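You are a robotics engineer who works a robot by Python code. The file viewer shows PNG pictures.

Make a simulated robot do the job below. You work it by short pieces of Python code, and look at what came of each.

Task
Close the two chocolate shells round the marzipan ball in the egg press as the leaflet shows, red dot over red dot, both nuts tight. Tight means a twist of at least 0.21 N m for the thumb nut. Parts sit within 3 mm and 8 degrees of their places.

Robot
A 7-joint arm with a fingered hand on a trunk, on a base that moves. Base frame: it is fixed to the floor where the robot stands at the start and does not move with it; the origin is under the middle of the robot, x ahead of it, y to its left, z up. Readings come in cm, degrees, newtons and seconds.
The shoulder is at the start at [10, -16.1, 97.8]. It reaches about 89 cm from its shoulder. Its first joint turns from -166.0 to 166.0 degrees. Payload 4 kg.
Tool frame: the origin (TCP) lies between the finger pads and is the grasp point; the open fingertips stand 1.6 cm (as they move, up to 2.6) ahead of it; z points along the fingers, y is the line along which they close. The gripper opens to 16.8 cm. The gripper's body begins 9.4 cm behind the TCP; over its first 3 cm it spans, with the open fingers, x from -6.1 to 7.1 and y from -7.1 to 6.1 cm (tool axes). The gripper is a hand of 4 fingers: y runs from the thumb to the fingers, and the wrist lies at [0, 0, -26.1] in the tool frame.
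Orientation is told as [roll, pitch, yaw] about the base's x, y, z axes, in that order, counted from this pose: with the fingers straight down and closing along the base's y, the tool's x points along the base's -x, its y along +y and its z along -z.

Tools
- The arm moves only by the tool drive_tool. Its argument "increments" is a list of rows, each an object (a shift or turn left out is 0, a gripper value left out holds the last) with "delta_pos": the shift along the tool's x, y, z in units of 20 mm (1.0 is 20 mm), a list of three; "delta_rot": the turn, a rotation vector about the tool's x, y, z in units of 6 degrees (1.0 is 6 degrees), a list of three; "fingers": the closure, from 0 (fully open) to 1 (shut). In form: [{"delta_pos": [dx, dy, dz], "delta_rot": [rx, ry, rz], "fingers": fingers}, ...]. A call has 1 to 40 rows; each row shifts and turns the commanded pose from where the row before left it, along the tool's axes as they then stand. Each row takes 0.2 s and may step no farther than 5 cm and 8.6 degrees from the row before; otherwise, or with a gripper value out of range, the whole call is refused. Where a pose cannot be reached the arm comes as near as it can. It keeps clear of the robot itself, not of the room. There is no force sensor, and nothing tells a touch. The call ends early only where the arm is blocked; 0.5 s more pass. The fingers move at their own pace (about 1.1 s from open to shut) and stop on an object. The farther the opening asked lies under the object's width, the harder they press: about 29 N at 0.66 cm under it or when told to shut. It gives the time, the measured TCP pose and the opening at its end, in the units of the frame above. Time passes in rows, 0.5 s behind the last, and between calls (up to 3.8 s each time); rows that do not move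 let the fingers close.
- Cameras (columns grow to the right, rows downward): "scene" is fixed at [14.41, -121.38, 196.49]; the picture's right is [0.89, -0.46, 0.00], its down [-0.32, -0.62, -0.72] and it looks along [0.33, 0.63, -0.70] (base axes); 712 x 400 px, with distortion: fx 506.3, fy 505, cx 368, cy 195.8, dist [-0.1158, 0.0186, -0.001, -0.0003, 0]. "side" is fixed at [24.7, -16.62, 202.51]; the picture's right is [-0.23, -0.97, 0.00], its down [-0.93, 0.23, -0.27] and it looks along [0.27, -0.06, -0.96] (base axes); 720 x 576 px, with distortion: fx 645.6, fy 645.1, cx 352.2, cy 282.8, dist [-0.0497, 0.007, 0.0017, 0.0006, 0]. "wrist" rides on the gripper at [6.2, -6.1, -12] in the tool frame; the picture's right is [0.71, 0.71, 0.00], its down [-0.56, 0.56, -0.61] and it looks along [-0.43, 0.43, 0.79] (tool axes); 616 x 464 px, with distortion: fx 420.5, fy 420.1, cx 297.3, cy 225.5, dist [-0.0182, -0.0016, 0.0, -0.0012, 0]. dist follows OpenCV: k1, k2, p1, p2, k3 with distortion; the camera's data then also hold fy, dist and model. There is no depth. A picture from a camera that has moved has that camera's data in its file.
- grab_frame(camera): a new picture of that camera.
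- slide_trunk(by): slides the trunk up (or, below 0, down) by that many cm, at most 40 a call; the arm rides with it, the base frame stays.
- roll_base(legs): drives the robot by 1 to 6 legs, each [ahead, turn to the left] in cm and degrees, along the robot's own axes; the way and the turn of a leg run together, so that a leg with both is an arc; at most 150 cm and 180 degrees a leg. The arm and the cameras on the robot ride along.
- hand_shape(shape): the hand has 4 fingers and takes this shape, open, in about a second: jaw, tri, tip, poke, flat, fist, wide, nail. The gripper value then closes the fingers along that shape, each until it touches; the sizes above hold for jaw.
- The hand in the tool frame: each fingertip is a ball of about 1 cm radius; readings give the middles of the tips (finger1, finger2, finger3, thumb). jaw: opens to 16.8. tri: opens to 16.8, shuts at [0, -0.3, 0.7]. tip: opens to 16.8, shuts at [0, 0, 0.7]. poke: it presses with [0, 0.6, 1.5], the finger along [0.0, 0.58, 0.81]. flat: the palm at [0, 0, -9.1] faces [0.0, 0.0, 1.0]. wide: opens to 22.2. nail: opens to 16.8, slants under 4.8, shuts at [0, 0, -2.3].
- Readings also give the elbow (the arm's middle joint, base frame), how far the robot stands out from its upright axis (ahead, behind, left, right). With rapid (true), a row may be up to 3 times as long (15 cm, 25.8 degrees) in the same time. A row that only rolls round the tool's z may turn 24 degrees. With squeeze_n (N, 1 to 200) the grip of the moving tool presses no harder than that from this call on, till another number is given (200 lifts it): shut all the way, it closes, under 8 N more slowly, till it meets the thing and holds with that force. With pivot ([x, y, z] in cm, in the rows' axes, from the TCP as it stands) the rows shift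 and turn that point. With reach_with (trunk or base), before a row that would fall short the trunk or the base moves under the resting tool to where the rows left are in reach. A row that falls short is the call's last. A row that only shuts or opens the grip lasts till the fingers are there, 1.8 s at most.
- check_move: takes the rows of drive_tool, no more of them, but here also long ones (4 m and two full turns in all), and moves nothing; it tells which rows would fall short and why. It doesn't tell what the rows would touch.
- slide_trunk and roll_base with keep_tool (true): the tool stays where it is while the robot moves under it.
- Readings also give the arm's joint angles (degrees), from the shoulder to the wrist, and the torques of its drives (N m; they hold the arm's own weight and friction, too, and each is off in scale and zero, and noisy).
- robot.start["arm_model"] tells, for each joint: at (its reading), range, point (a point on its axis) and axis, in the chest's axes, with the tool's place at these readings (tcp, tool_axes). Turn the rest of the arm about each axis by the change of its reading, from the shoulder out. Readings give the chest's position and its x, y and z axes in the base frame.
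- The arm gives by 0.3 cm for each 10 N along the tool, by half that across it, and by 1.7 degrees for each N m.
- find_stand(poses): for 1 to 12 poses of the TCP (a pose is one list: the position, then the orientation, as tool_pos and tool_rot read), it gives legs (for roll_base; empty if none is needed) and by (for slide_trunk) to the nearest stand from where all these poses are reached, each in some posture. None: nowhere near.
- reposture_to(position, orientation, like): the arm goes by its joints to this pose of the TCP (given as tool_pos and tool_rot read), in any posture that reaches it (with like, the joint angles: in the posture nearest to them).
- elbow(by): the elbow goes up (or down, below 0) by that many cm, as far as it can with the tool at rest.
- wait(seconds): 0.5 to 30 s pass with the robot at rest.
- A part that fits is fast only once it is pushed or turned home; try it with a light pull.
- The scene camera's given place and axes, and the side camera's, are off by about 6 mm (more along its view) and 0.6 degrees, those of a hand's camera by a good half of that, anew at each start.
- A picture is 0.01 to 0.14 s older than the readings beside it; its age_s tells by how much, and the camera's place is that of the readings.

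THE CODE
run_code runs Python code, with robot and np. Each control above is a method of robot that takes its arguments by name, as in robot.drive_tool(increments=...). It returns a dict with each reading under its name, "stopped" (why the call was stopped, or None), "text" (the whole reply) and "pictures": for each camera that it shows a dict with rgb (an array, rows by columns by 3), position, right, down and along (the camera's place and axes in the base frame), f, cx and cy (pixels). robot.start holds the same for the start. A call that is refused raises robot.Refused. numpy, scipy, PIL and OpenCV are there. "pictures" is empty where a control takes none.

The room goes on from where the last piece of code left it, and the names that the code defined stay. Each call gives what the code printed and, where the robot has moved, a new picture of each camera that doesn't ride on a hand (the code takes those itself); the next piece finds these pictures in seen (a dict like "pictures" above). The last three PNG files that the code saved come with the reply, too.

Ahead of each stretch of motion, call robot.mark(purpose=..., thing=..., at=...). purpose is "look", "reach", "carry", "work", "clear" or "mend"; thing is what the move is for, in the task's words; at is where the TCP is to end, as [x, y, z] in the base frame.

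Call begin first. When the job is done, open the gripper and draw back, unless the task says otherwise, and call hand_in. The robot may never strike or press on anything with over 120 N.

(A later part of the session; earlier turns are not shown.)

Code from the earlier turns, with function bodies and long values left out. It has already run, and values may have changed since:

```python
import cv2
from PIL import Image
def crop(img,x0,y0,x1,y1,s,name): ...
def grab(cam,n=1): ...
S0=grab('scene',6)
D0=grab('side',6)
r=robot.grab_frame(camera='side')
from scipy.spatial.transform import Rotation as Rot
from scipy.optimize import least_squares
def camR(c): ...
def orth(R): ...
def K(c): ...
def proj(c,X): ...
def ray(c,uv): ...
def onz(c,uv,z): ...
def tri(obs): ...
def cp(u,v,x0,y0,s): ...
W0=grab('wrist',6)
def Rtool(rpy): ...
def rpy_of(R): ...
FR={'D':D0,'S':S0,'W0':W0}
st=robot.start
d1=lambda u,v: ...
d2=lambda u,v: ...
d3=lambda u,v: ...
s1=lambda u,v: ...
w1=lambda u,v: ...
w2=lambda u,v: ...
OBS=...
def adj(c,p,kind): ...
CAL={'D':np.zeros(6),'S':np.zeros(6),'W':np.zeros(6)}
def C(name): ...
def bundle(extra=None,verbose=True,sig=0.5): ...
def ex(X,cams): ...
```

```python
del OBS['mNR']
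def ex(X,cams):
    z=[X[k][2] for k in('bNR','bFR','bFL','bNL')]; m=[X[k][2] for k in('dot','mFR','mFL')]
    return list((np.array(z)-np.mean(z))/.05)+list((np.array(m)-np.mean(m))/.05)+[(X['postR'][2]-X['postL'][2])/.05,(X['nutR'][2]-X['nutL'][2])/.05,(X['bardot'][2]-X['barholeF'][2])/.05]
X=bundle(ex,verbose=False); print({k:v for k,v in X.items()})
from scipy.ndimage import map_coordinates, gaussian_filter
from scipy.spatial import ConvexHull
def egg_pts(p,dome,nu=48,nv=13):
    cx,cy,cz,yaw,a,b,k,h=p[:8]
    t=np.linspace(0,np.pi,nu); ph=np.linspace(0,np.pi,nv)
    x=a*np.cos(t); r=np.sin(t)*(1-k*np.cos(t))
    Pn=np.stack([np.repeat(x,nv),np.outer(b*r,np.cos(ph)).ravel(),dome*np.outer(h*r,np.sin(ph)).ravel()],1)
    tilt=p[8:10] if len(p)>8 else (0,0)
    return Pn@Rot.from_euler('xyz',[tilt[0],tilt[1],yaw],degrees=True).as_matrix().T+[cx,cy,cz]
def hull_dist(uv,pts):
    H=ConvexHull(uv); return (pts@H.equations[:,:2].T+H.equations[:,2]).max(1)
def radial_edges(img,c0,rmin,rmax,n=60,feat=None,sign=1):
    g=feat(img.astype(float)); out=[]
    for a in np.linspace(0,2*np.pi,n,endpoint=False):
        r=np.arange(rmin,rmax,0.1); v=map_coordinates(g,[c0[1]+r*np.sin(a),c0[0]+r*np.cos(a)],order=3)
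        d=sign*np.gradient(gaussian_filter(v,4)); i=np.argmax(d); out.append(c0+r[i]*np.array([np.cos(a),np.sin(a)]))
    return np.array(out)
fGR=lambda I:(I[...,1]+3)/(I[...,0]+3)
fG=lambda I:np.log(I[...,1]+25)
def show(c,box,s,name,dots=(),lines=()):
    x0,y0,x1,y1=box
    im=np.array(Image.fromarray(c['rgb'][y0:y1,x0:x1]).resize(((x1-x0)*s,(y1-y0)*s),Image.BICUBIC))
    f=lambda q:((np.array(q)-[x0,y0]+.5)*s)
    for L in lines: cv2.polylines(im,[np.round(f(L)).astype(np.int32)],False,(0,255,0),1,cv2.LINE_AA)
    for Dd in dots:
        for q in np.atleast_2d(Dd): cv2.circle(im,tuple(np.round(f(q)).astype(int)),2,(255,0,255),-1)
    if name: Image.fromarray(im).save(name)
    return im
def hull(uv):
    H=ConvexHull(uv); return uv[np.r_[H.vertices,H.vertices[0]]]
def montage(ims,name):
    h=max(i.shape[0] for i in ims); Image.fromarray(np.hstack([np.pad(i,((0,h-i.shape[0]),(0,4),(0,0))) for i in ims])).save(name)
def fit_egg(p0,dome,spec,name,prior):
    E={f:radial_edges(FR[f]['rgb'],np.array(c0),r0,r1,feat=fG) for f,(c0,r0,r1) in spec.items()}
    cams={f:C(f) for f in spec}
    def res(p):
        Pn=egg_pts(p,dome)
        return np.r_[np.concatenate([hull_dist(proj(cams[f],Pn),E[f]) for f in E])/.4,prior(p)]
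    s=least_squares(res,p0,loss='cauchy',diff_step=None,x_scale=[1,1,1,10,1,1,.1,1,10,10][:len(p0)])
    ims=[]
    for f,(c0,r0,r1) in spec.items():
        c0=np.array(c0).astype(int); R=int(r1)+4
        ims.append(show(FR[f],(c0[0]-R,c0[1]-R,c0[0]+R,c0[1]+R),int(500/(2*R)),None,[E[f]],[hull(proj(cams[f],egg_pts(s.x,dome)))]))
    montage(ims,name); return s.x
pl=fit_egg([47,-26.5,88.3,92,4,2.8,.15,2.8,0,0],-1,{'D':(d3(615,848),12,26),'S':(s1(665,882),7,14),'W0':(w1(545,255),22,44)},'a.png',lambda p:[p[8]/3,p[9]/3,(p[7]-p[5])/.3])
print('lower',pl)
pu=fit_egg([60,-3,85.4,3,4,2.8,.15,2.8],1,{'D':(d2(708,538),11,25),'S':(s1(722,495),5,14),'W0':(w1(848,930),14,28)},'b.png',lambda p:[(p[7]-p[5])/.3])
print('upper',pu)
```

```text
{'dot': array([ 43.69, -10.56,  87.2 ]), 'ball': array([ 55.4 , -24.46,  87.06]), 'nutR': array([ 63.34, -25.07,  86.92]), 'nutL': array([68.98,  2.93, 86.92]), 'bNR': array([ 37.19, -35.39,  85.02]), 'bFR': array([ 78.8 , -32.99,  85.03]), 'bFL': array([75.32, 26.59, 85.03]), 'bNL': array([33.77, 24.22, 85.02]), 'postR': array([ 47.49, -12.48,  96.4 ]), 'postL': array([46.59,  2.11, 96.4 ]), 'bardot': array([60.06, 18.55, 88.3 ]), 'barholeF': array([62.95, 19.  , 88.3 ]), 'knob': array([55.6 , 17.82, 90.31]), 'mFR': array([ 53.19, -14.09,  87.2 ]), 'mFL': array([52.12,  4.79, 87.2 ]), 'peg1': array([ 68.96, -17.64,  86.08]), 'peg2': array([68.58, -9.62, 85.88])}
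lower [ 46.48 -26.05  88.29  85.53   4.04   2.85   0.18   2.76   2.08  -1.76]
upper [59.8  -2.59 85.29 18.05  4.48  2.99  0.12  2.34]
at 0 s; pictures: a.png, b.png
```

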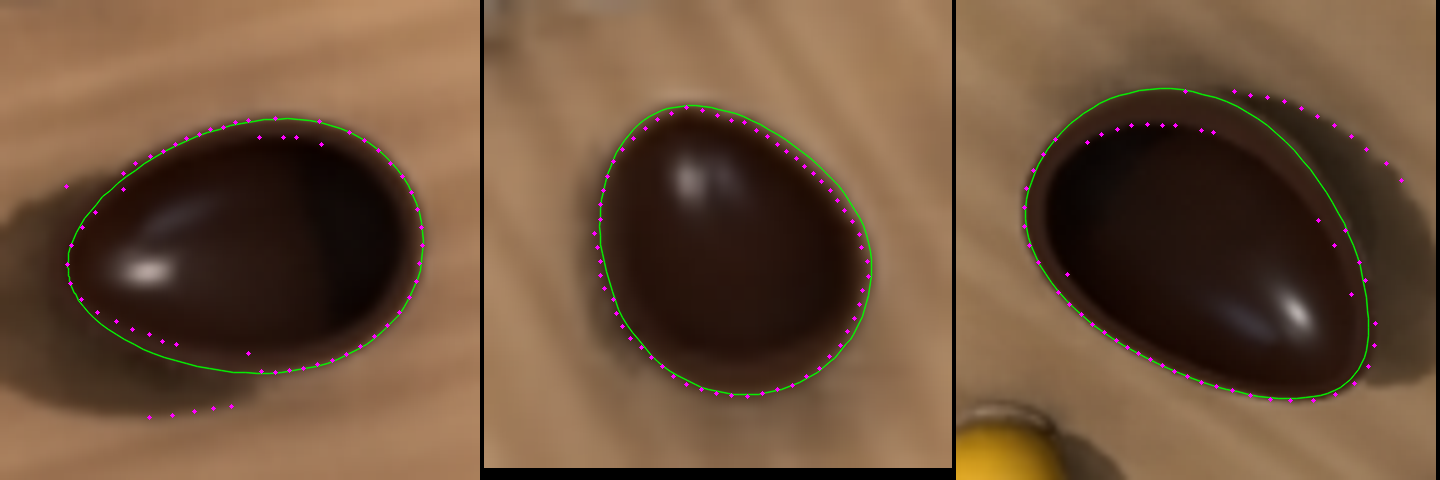

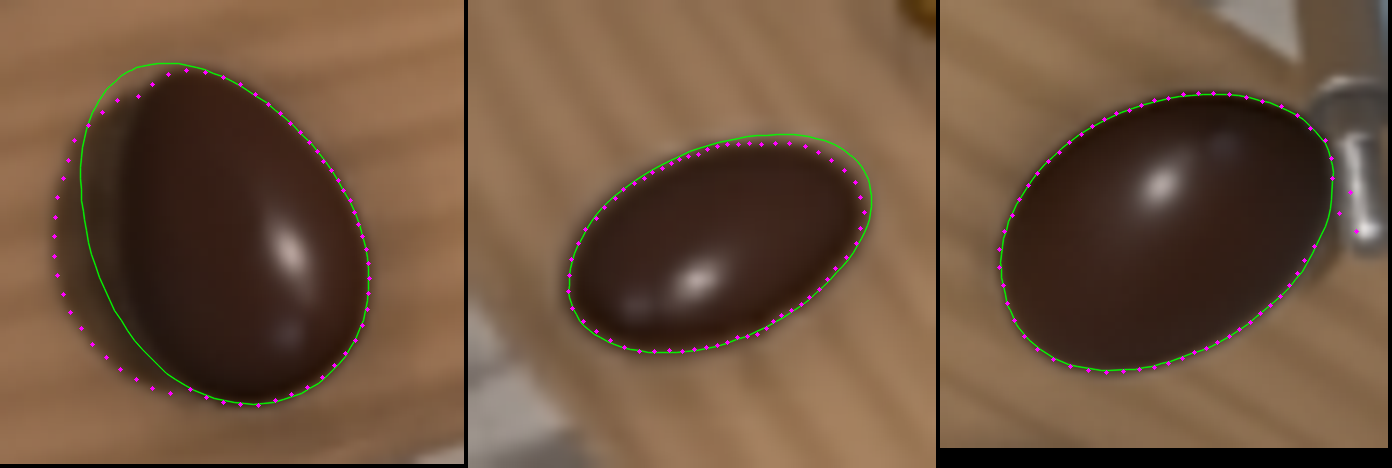

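```python
def resample(L,n):
    d=np.r_[0,np.cumsum(np.linalg.norm(np.diff(L,axis=0),axis=1))]; t=np.linspace(0,d[-1],n,endpoint=False)
    Q=np.stack([np.interp(t,d,L[:,0]),np.interp(t,d,L[:,1])],1)
    T=np.roll(Q,-1,0)-np.roll(Q,1,0); N=np.stack([T[:,1],-T[:,0]],1); N/=np.linalg.norm(N,axis=1,keepdims=True)
    if ((Q-Q.mean(0))*N).sum()<0: N=-N
    return Q,N
def normal_edges(g,L,n,w,sign,ok=None):
    Q,N=resample(L,n); out=[]; r=np.arange(-w-2.5,w+2.5,.1)
    for q,nn in zip(Q,N):
        v=map_coordinates(g,[q[1]+r*nn[1],q[0]+r*nn[0]],order=3)
        d=sign*np.gradient(gaussian_filter(v,4)); d[:25]=-1e9; d[-25:]=-1e9; i=np.argmax(d)
        if i<=25 or i>=len(r)-26: continue
        if ok is None or ok(v[i-22],v[i+22]): out.append(q+r[i]*nn)
    return np.array(out)
def refit_egg(p,dome,frames,name,prior,w=2.5,thr=62):
    cams={f:C(f) for f in frames}
    for it in range(3):
        E={f:normal_edges(FR[f]['rgb'][...,1].astype(float),hull(proj(cams[f],egg_pts(p,dome))),70,w,1,lambda i,o:o>thr and i<55) for f in frames}
        def res(p):
            Pn=egg_pts(p,dome)
            return np.r_[np.concatenate([hull_dist(proj(cams[f],Pn),E[f]) for f in E])/.4,prior(p)]
        p=least_squares(res,p,loss='cauchy',x_scale=[1,1,1,10,1,1,.1,1,10,10][:len(p)]).x
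    ims=[]
    for f in frames:
        H=hull(proj(cams[f],egg_pts(p,dome))); c0=H.mean(0).astype(int); R=int(np.abs(H-c0).max())+5
        ims.append(show(FR[f],(max(0,c0[0]-R),max(0,c0[1]-R),min(c0[0]+R,FR[f]['rgb'].shape[1]),min(c0[1]+R,FR[f]['rgb'].shape[0])),max(1,int(500/(2*R))),None,[E[f]],[H]))
    montage(ims,name); return p
pl=refit_egg(pl,-1,['D','S','W0'],'a.png',lambda p:[p[8]/3,p[9]/3,(p[7]-p[5])/.3]); print(pl)
pu=refit_egg(np.array([59.6,-2.9,85.2,12,4.1,2.9,.18,2.7]),1,['D','S','W0'],'b.png',lambda p:[(p[7]-p[5])/.3,(p[6]-pl[6])/.02,(p[4]-pl[4])/.05,(p[5]-pl[5])/.05]); print(pu)
def rim(p,n=80):
    cx,cy,cz,yaw,a,b,k=p[:7]; t=np.linspace(0,2*np.pi,n)
    return np.stack([a*np.cos(t),b*np.sin(t)*(1-k*np.cos(t)),0*t],1)@Rot.from_euler('z',yaw,degrees=True).as_matrix().T+[cx,cy,cz]
pin=np.array([d1(*q) for q in [(437,580),(460,500),(540,440),(680,408),(790,425),(850,465),(872,520),(840,600),(760,675),(660,718),(570,725),(490,695),(450,640)]])
pout=np.array([d1(*q) for q in [(380,590),(410,500),(500,410),(660,366),(800,385),(885,432),(936,520),(900,600),(800,705),(690,762),(580,780),(470,750),(400,670)]])
win=np.array([w1(*q) for q in [(1040,785),(1065,742),(1130,727),(1210,742),(1280,785),(1310,835),(1290,877),(1230,897),(1150,888),(1075,843)]])
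wout=np.array([w1(*q) for q in [(1120,704),(1220,717),(1300,760),(1290,900),(1200,918),(1120,907),(1040,857)]])
def res(q):
    a=np.r_[q[:4],q[4:7]]; b=np.r_[q[:4],q[7:10]]
    return np.r_[hull_dist(proj(C('D'),rim(a)),pin),hull_dist(proj(C('W0'),rim(a)),win),hull_dist(proj(C('D'),rim(b)),pout),hull_dist(proj(C('W0'),rim(b)),wout)]
s=least_squares(res,[47,-5.2,89.5,-86,3.9,2.7,.18,4.9,3.7,.18]); pc=s.x; print(pc,s.fun)
montage([show(D0,(190,295,330,405),6,None,[pin,pout],[proj(C('D'),rim(pc)),proj(C('D'),rim(np.r_[pc[:4],pc[7:]]))]),show(W0,(330,270,450,370),6,None,[win,wout],[proj(C('W0'),rim(pc)),proj(C('W0'),rim(np.r_[pc[:4],pc[7:]]))])],'c.png')
```

```text
[ 46.52 -25.87  88.14  84.38   4.26   2.88   0.19   2.6    0.07   1.37]
[59.62 -2.92 85.29 11.25  4.27  2.8   0.16  2.97]
[ 47.27  -4.84  89.48 -87.82   4.     2.61   0.12   4.93   3.48   0.11] [-0.35  0.98  0.98  0.99  0.72  0.07 -0.38 -0.27  0.31  0.34  0.14 -0.3  -0.89 -0.13 -0.3   0.13  0.06 -0.82  0.38  1.25  0.03 -1.08 -1.31  0.01
  0.03  0.65  0.57  0.09 -0.19  0.79 -0.14  0.24  0.53  0.55  0.16 -0.44 -0.17  0.06 -0.87  0.08 -0.67 -0.49 -0.47]
at 0 s; pictures: a.png, b.png, c.png
```

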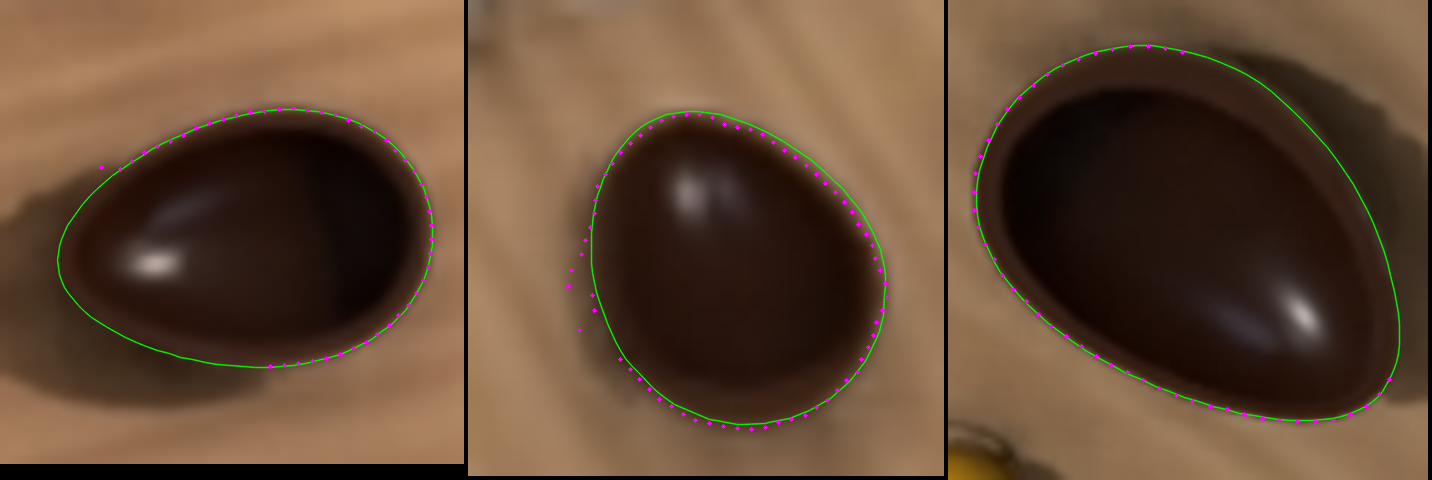

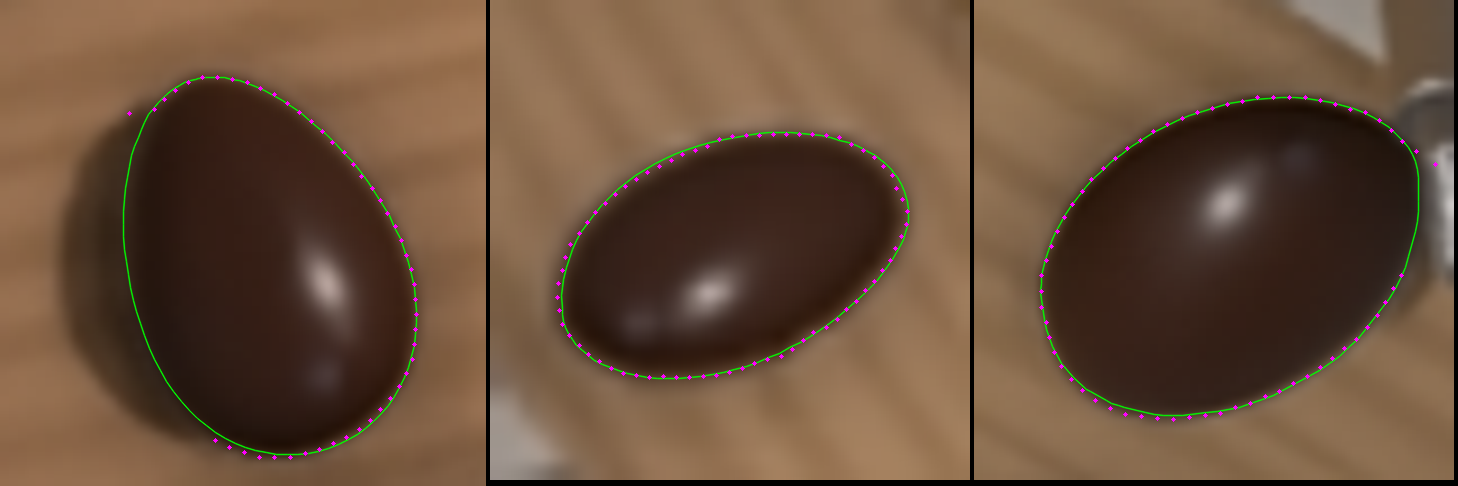

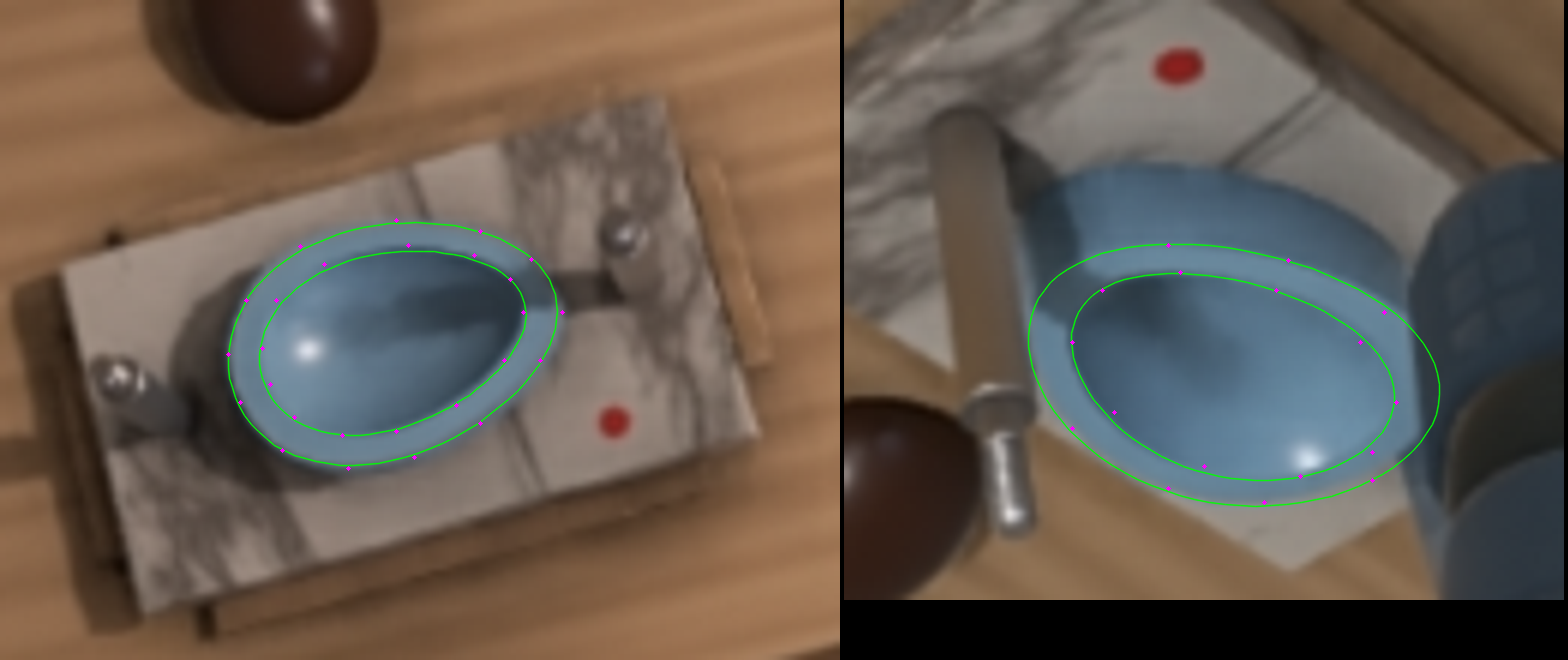

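```python
CMD={'p':np.array(st['tool_pos'],float),'yaw':0.0,'c':0.0}
LAST=st
def bez(wps,blend):
    wps=[np.array(w,float) for w in wps]; out=[wps[0]]
    for i in range(1,len(wps)-1):
        a,b,c=wps[i-1],wps[i],wps[i+1]
        la=max(np.linalg.norm((b-a)[:3]),1e-6); lc=max(np.linalg.norm((c-b)[:3]),1e-6)
        fa=min(blend/la,1.0 if i==1 else .5); fc=min(blend/lc,1.0 if i==len(wps)-2 else .5)
        p0=b+(a-b)*fa; p2=b+(c-b)*fc
        for t in np.linspace(0,1,20): out.append((1-t)**2*p0+2*t*(1-t)*b+t*t*p2)
    out.append(wps[-1]); return np.array(out)
def plan(wps,v=3.0,w=8.3,blend=3.0,ease=2.0,start=None):
    s0=start if start is not None else np.r_[CMD['p'],CMD['yaw'],CMD['c']]
    L=bez([s0]+list(wps),blend); d=np.diff(L,axis=0)
    cost=np.maximum(np.maximum(np.linalg.norm(d[:,:3],axis=1)/v,np.abs(d[:,3])/w),np.abs(d[:,4])/.18)+1e-9
    S=np.r_[0,np.cumsum(cost)]; T=S[-1]
    n=max(1,int(np.ceil(T+ease)))
    tt=(np.arange(n)+.5); vel=np.minimum(1,np.minimum(tt,n-tt)/max(ease,1e-6)); s=np.cumsum(vel)/vel.sum()*T
    return np.vstack([s0,np.stack([np.interp(s,S,L[:,j]) for j in range(5)],1)])
def rows_of(Q):
    rows=[]
    for a,b in zip(Q[:-1],Q[1:]):
        R=Rtool([0,0,a[3]]); dp=R.T@(b[:3]-a[:3])
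        rows.append({'delta_pos':(dp/2).tolist(),'delta_rot':[0,0,float(-(b[3]-a[3])/6)],'fingers':float(np.clip(b[4],0,1))})
    return rows
def brief(r):
    print({k:r[k] for k in('stopped','time','tool_pos','tool_rot','finger_gap','fingertips','joint angles','joint torques') if k in r})
def run(Q,**kw):
    global LAST
    rows=rows_of(Q)
    for i in range(0,len(rows),40):
        r=robot.drive_tool(increments=rows[i:i+40],**kw); LAST=r
        if r['stopped']: print('STOPPED',r['text']); return r
    CMD.update(p=Q[-1,:3].copy(),yaw=Q[-1,3],c=Q[-1,4]); brief(r); print('cmd',CMD['p'],round(CMD['yaw'],2),round(CMD['c'],3),'rows',len(rows)); return r
def clo(rad): return (9.4-rad)/8.4
# centre for equal finger radii on the diagonals
def diag_r(x0,ang,a=4.26,b=2.86,k=.18):
    Rm=rim([0,0,0,0,a,b,k],400)[:,:2]; rs=np.linspace(2,7,1000); q=np.stack([x0+rs*np.cos(ang),rs*np.sin(ang)],1)
    dd=np.linalg.norm(q[:,None]-Rm[None],axis=2).min(1); ok=hull_dist(Rm,q)>0
    return rs[ok][np.argmin(np.abs(dd[ok]-1))]
for x0 in(0,-.2,-.3,-.4,-.5): print(x0,diag_r(x0,np.pi/4),diag_r(x0,3*np.pi/4))
Q=plan([[46.5,-26.2,97,39.4,.45],[46.5,-26.2,88.5,39.4,.45],[46.5,-26.2,101,39.4,.45],[47,-5,101,-131.5,.45],[47,-5,91.3,-131.5,.45]],v=4.5)
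print(len(Q)); print(robot.check_move(increments=rows_of(Q)[:40])['text'])
```

```text
0 4.187187187187187 4.647647647647648
-0.2 4.282282282282282 4.5425425425425425
-0.3 4.327327327327327 4.4874874874874875
-0.4 4.377377377377377 4.4324324324324325
-0.5 4.4224224224224224 4.377377377377377
34
every row is in reach
fingertips at the last pose, as now bent (base frame): [[53.2, 2.0, 90.5], [53.9, -11.1, 90.5], [40.8, -11.9, 90.5], [40.0, 1.2, 90.5]]
at 0 s; pictures: scene, side
```

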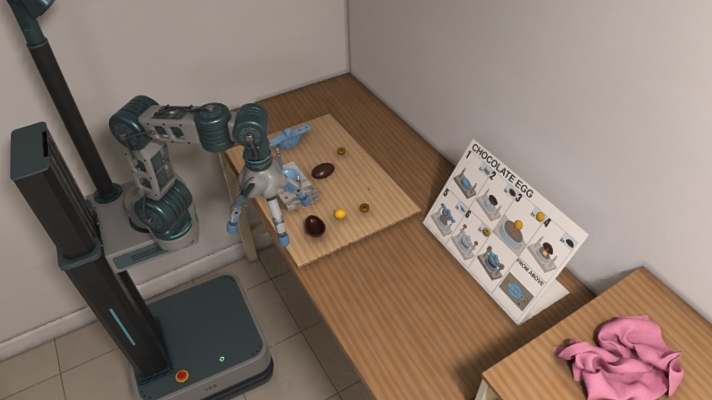

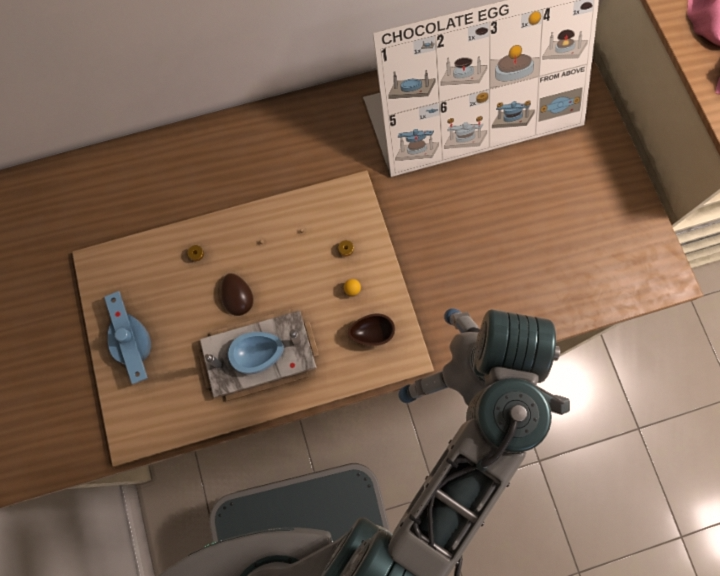

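```python
robot.mark(purpose='reach',thing='lower chocolate shell',at=[46.48,-26.32,88.5])
r=run(plan([[46.48,-26.32,100,39.4,.42],[46.48,-26.32,95,39.4,.42]],blend=5))
def snap(name,n=4):
    c=grab('wrist',n); c['Rt']=Rtool(LAST['tool_rot']); c['pt']=np.array(LAST['tool_pos']); c['tips']=np.array(LAST['fingertips']); c['kind']='W'; FR[name]=c; return c
def big(c,name,s=2): Image.fromarray(c['rgb']).resize((c['rgb'].shape[1]*s,c['rgb'].shape[0]*s),Image.BICUBIC).save(name)
c=snap('W1'); big(c,'a.png')
S1=grab('scene',4); D1=grab('side',4); R1=LAST
crop(S1['rgb'],240,100,400,270,7,'b.png'); crop(D1['rgb'],280,240,480,420,6,'c.png')
```

```text
{'stopped': None, 'time': 2.5, 'tool_pos': [46.31, -26.37, 94.96], 'tool_rot': [-0.2, 0.0, 39.4], 'finger_gap': 9.66, 'fingertips': [[5.68, -0.05, 0.58], [-0.03, 5.77, 0.6], [-5.67, 0.05, 0.65], [-0.05, -5.82, 0.71]], 'joint angles': [117.6, -96.8, 56.6, 33.2, -57.8, 90.2, -92.5], 'joint torques': [-0.63, -0.33, -17.97, -5.46, -0.07, -0.13, 0.02]}
cmd [ 46.48 -26.32  95.  ] 39.4 0.42 rows 10
at 3 s; pictures: scene, side, a.png, b.png, c.png
```

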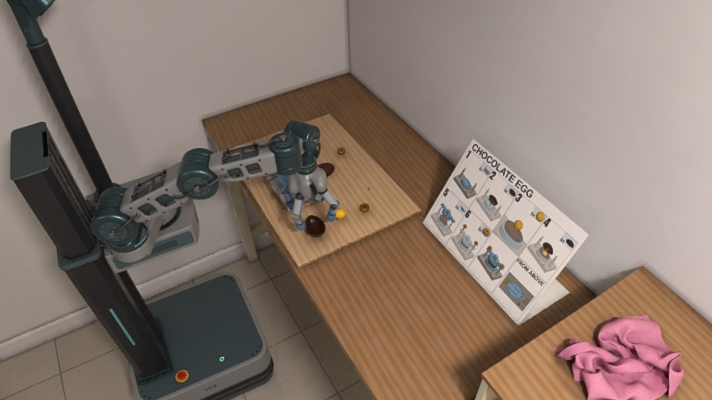

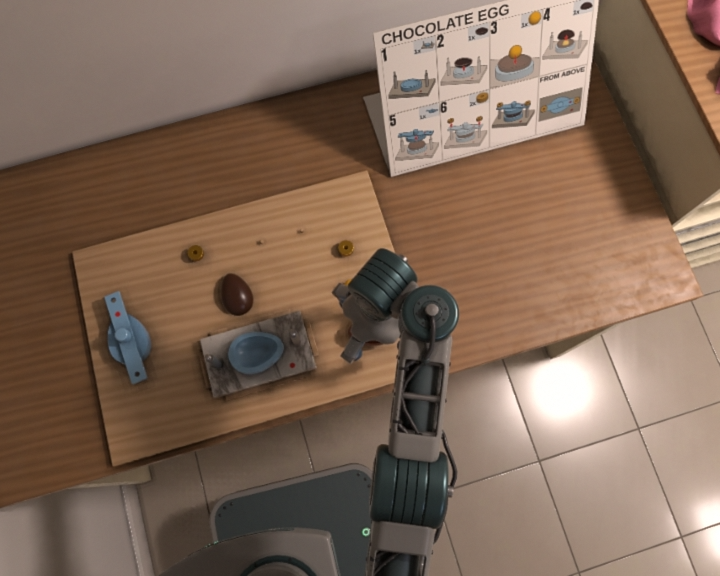

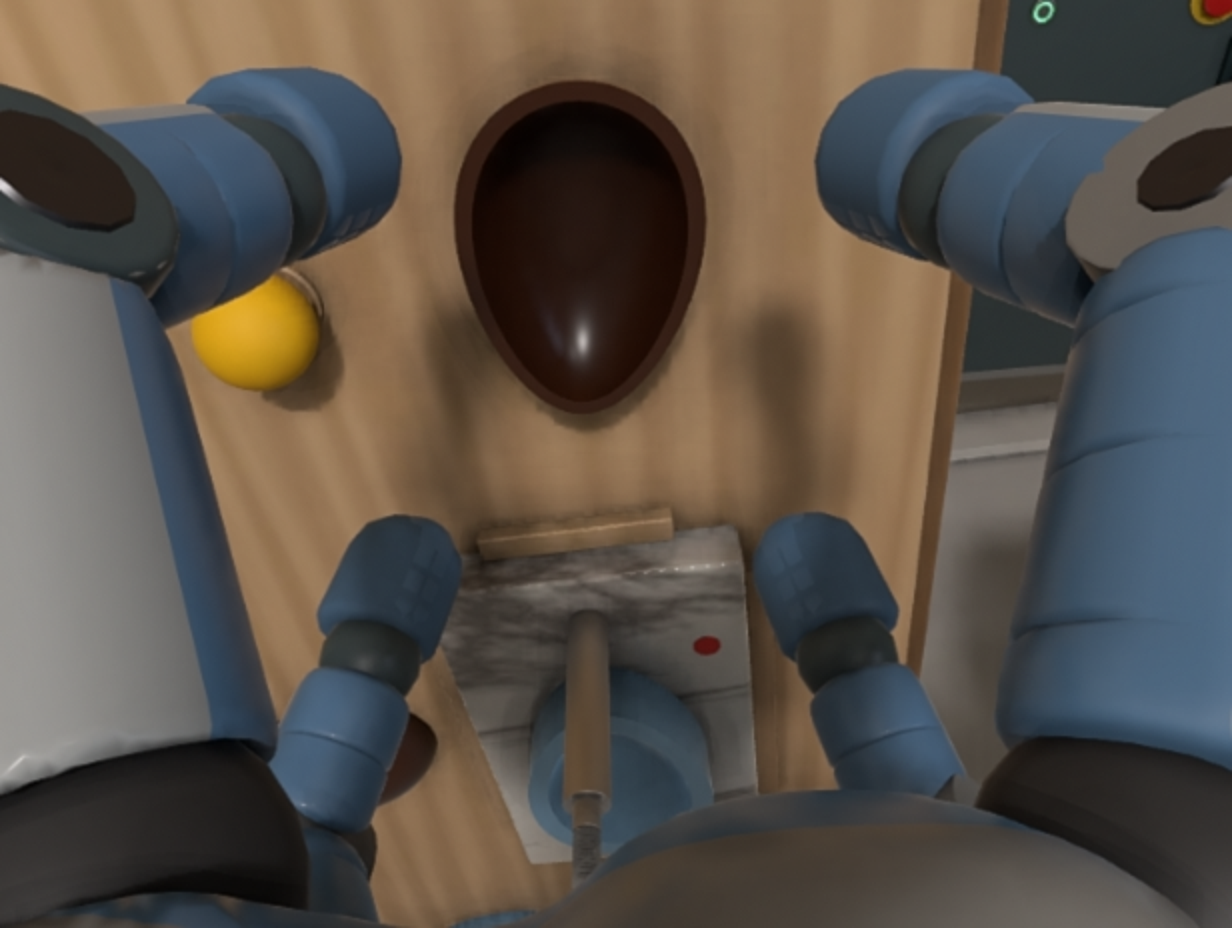

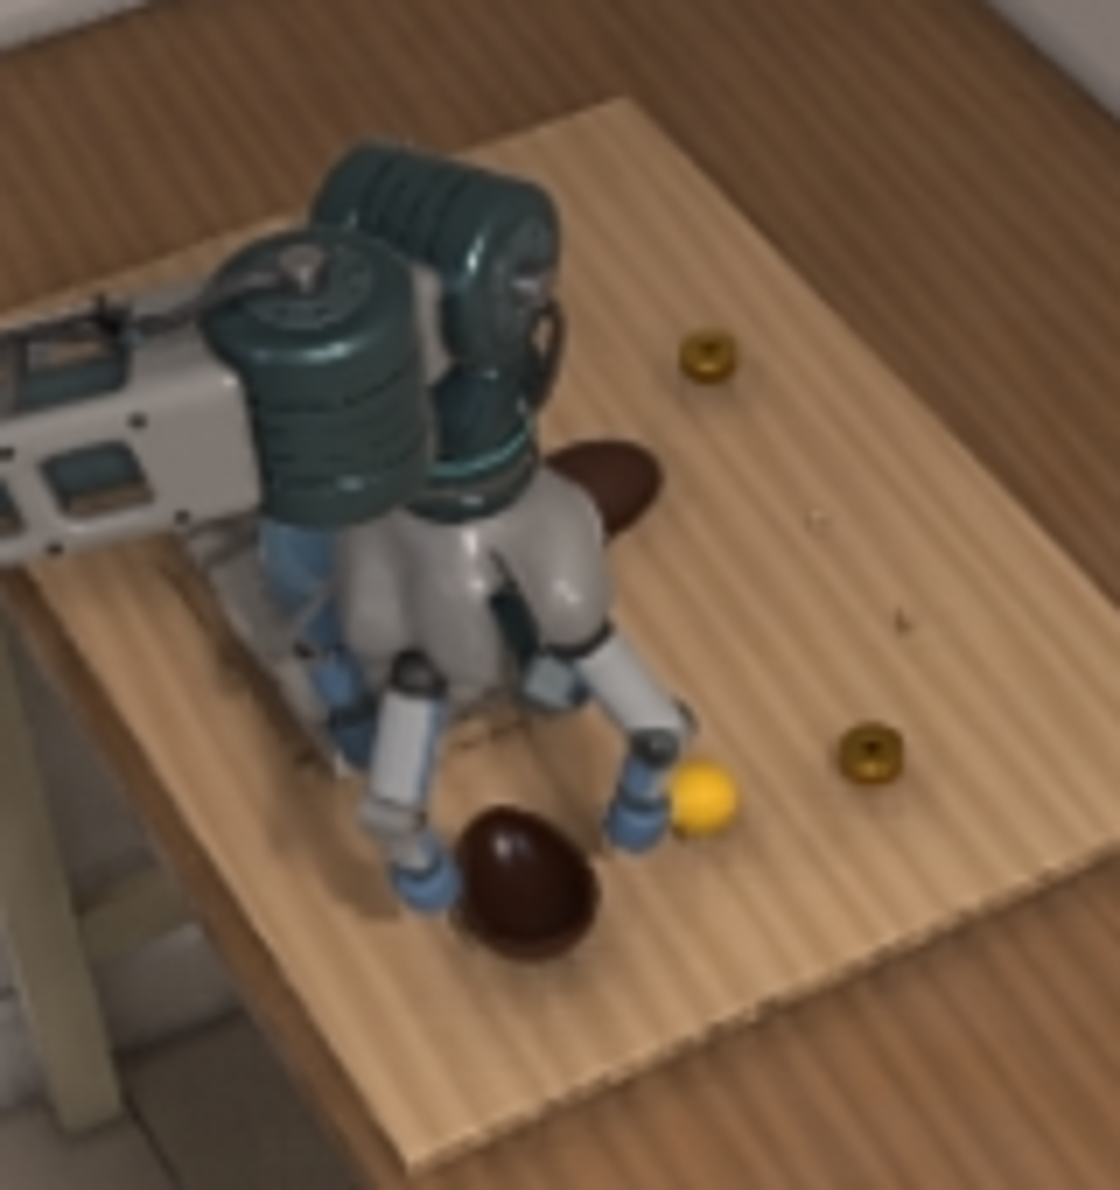

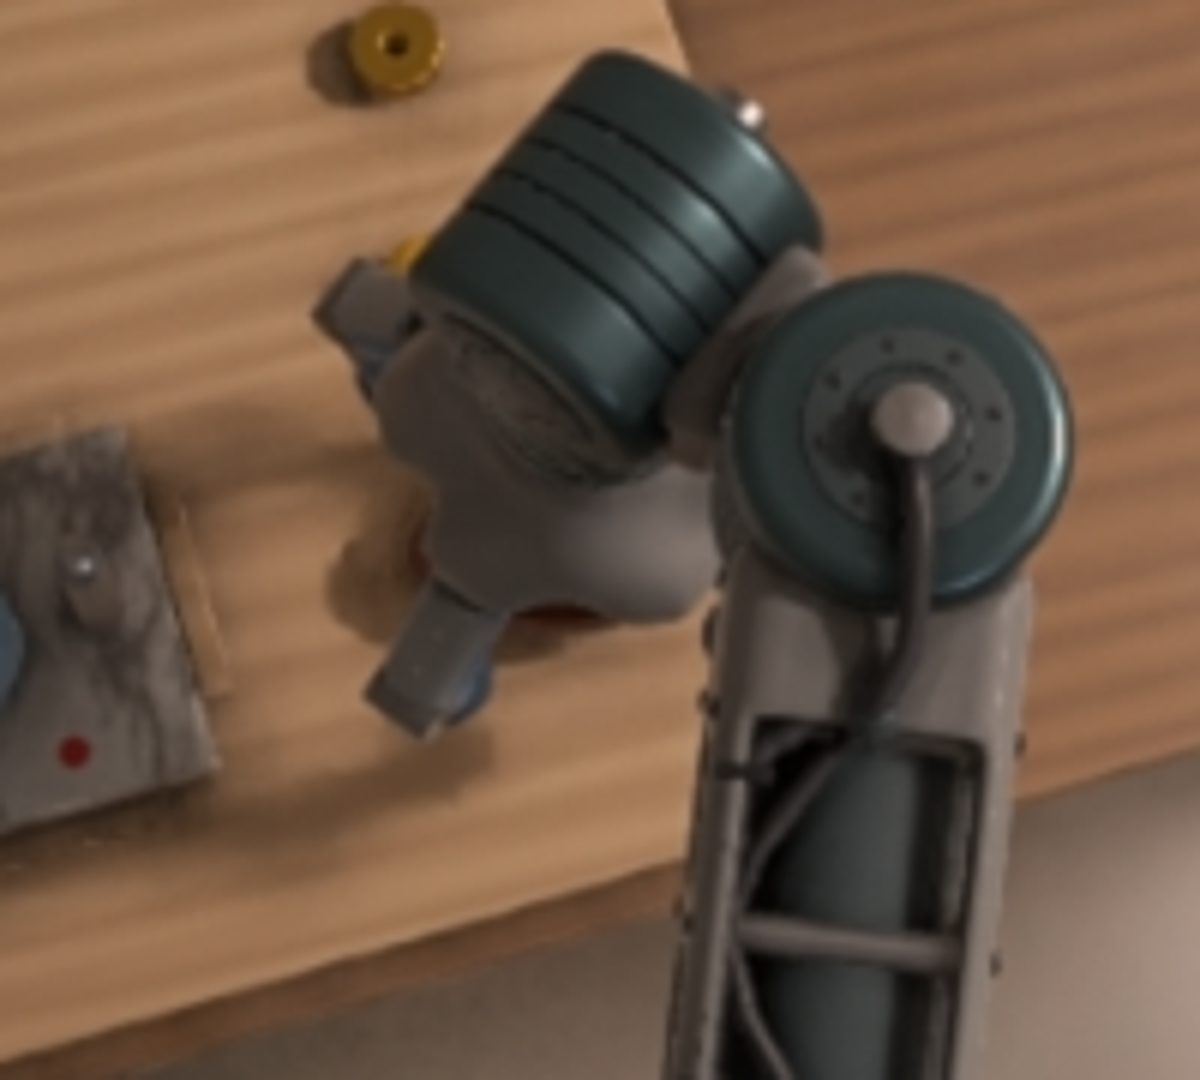

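```python
print(LAST['text'])
def sphere(c0,r,n=400):
    i=np.arange(n)+.5; ph=np.arccos(1-2*i/n); th=np.pi*(1+5**.5)*i
    return c0+r*np.stack([np.cos(th)*np.sin(ph),np.sin(th)*np.sin(ph),np.cos(ph)],1)
def tipsW(c): return c['pt']+c['tips']@c['Rt'].T
FR['W0']['tips']=np.array(st['fingertips']); FR['W0']['kind']='W'
for f in('W0','W1'):
    c=FR[f]; print(f,c['Rt'].T@(c['position']-c['pt']),camR(c)@c['Rt'])
c=C('W1')
show(c,(60,10,560,400),3,'a.png',[proj(c,tipsW(c))],[hull(proj(c,sphere(t,1.0))) for t in tipsW(c)]+[hull(proj(c,egg_pts(pl,-1))),proj(c,rim(pc))]+[hull(proj(c,sphere(X['ball'],1.55)))])
S1['kind']='S';D1['kind']='D'
cs=C(S1)
show(cs,(270,170,360,250),14,'b.png',[proj(cs,tipsW(c))],[hull(proj(cs,sphere(t,1.0))) for t in tipsW(c)])
c0=C('W0')
montage([show(C('S'),(220,180,320,255),9,None,[proj(cs,tipsW(c0))],[hull(proj(cs,sphere(t,1.0))) for t in tipsW(c0)]),show(C('D'),(390,300,480,410),7,None,[proj(C('D'),tipsW(c0))],[hull(proj(C('D'),sphere(t,1.0))) for t in tipsW(c0)])],'c.png')
```

```text
time: 2.5
tool_pos: [46.31, -26.37, 94.96]
tool_rot: [-0.2, 0.0, 39.4]
finger_gap: 9.66
shape: jaw
fingertips: [[5.68, -0.05, 0.58], [-0.03, 5.77, 0.6], [-5.67, 0.05, 0.65], [-0.05, -5.82, 0.71]]
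joint angles: [117.6, -96.8, 56.6, 33.2, -57.8, 90.2, -92.5]
joint torques: [-0.63, -0.33, -17.97, -5.46, -0.07, -0.13, 0.02]
elbow: [20.51, -22.8, 117.5]
joints allow a turn about the tool's z of: [360.0, -100.0]
trunk travel left (down, up): [-54.2, 4.8]
robot x, y, heading: [-0.02, 0.17, -0.1]
stands out: [54.2, 25.5, 26.7, 37.8]
chest position: [-0.01, 0.05, 105.71]
chest axes: [[1.0, 0.0, 0.0], [0.0, 1.0, 0.0], [0.0, 0.0, 1.0]]
W0 [  6.17  -6.15 -11.79] [[ 0.71  0.71 -0.  ]
 [-0.56  0.56 -0.61]
 [-0.43  0.44  0.79]]
W1 [  6.08  -6.21 -11.75] [[ 0.71  0.71 -0.  ]
 [-0.56  0.56 -0.61]
 [-0.43  0.43  0.79]]
at 3 s; pictures: a.png, b.png, c.png
```

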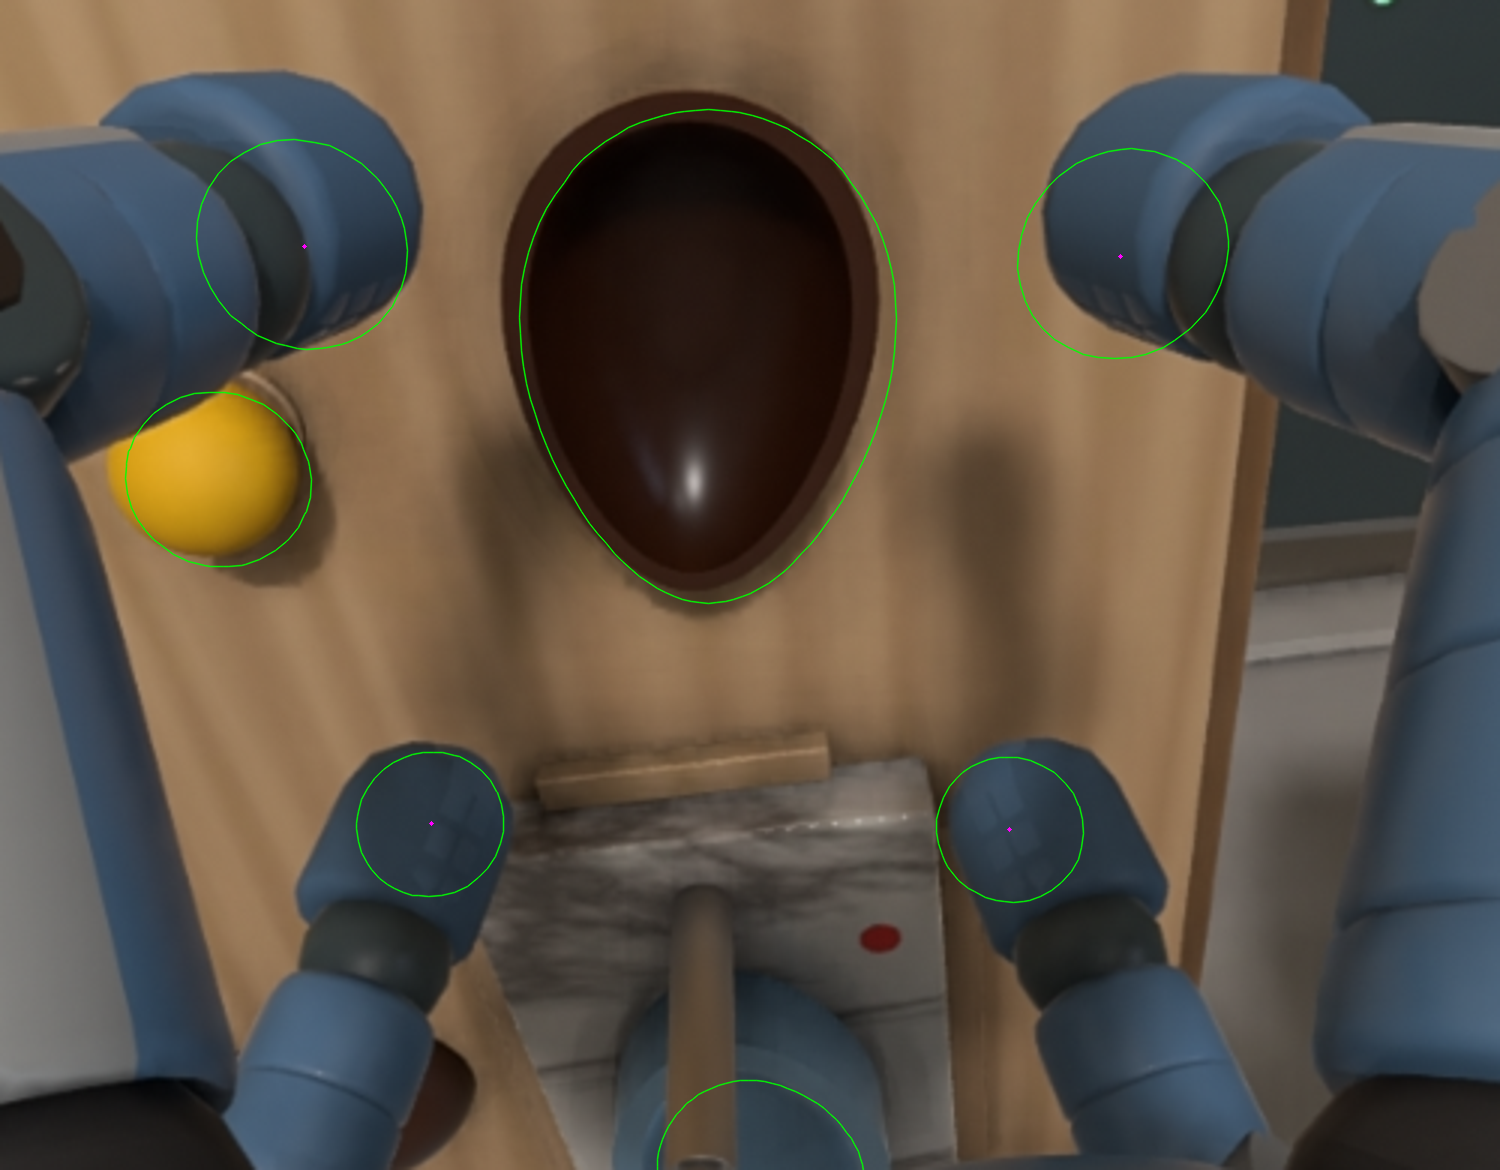

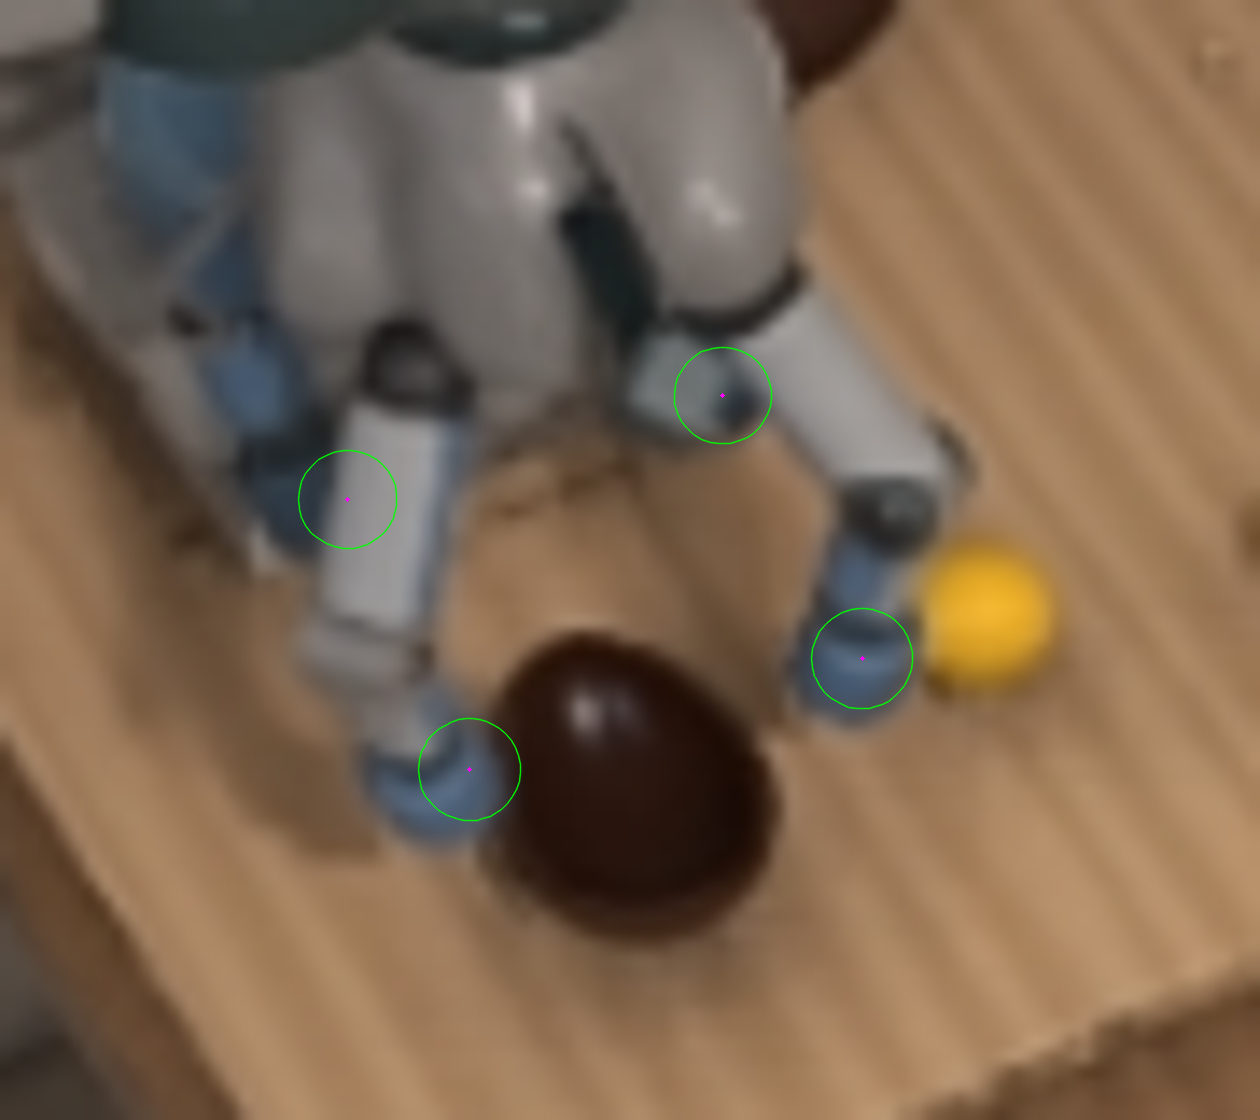

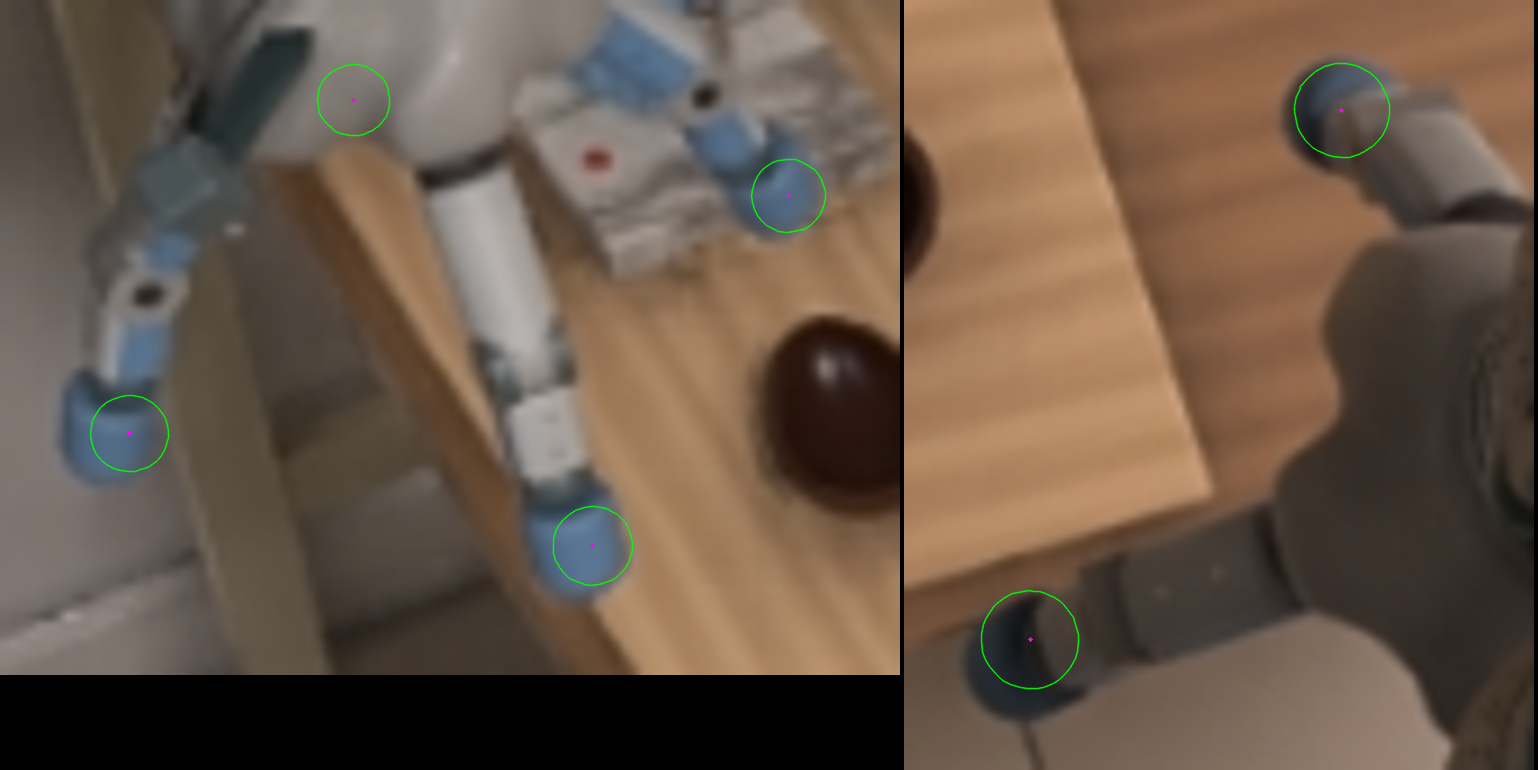

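```python
crop(FR['W1']['rgb'],200,240,420,450,7,'a.png')
crop(FR['W1']['rgb'],70,20,230,210,7,'b.png')
crop(FR['W1']['rgb'],380,20,540,210,7,'c.png')
```

```text
at 3 s; pictures: a.png, b.png, c.png
```

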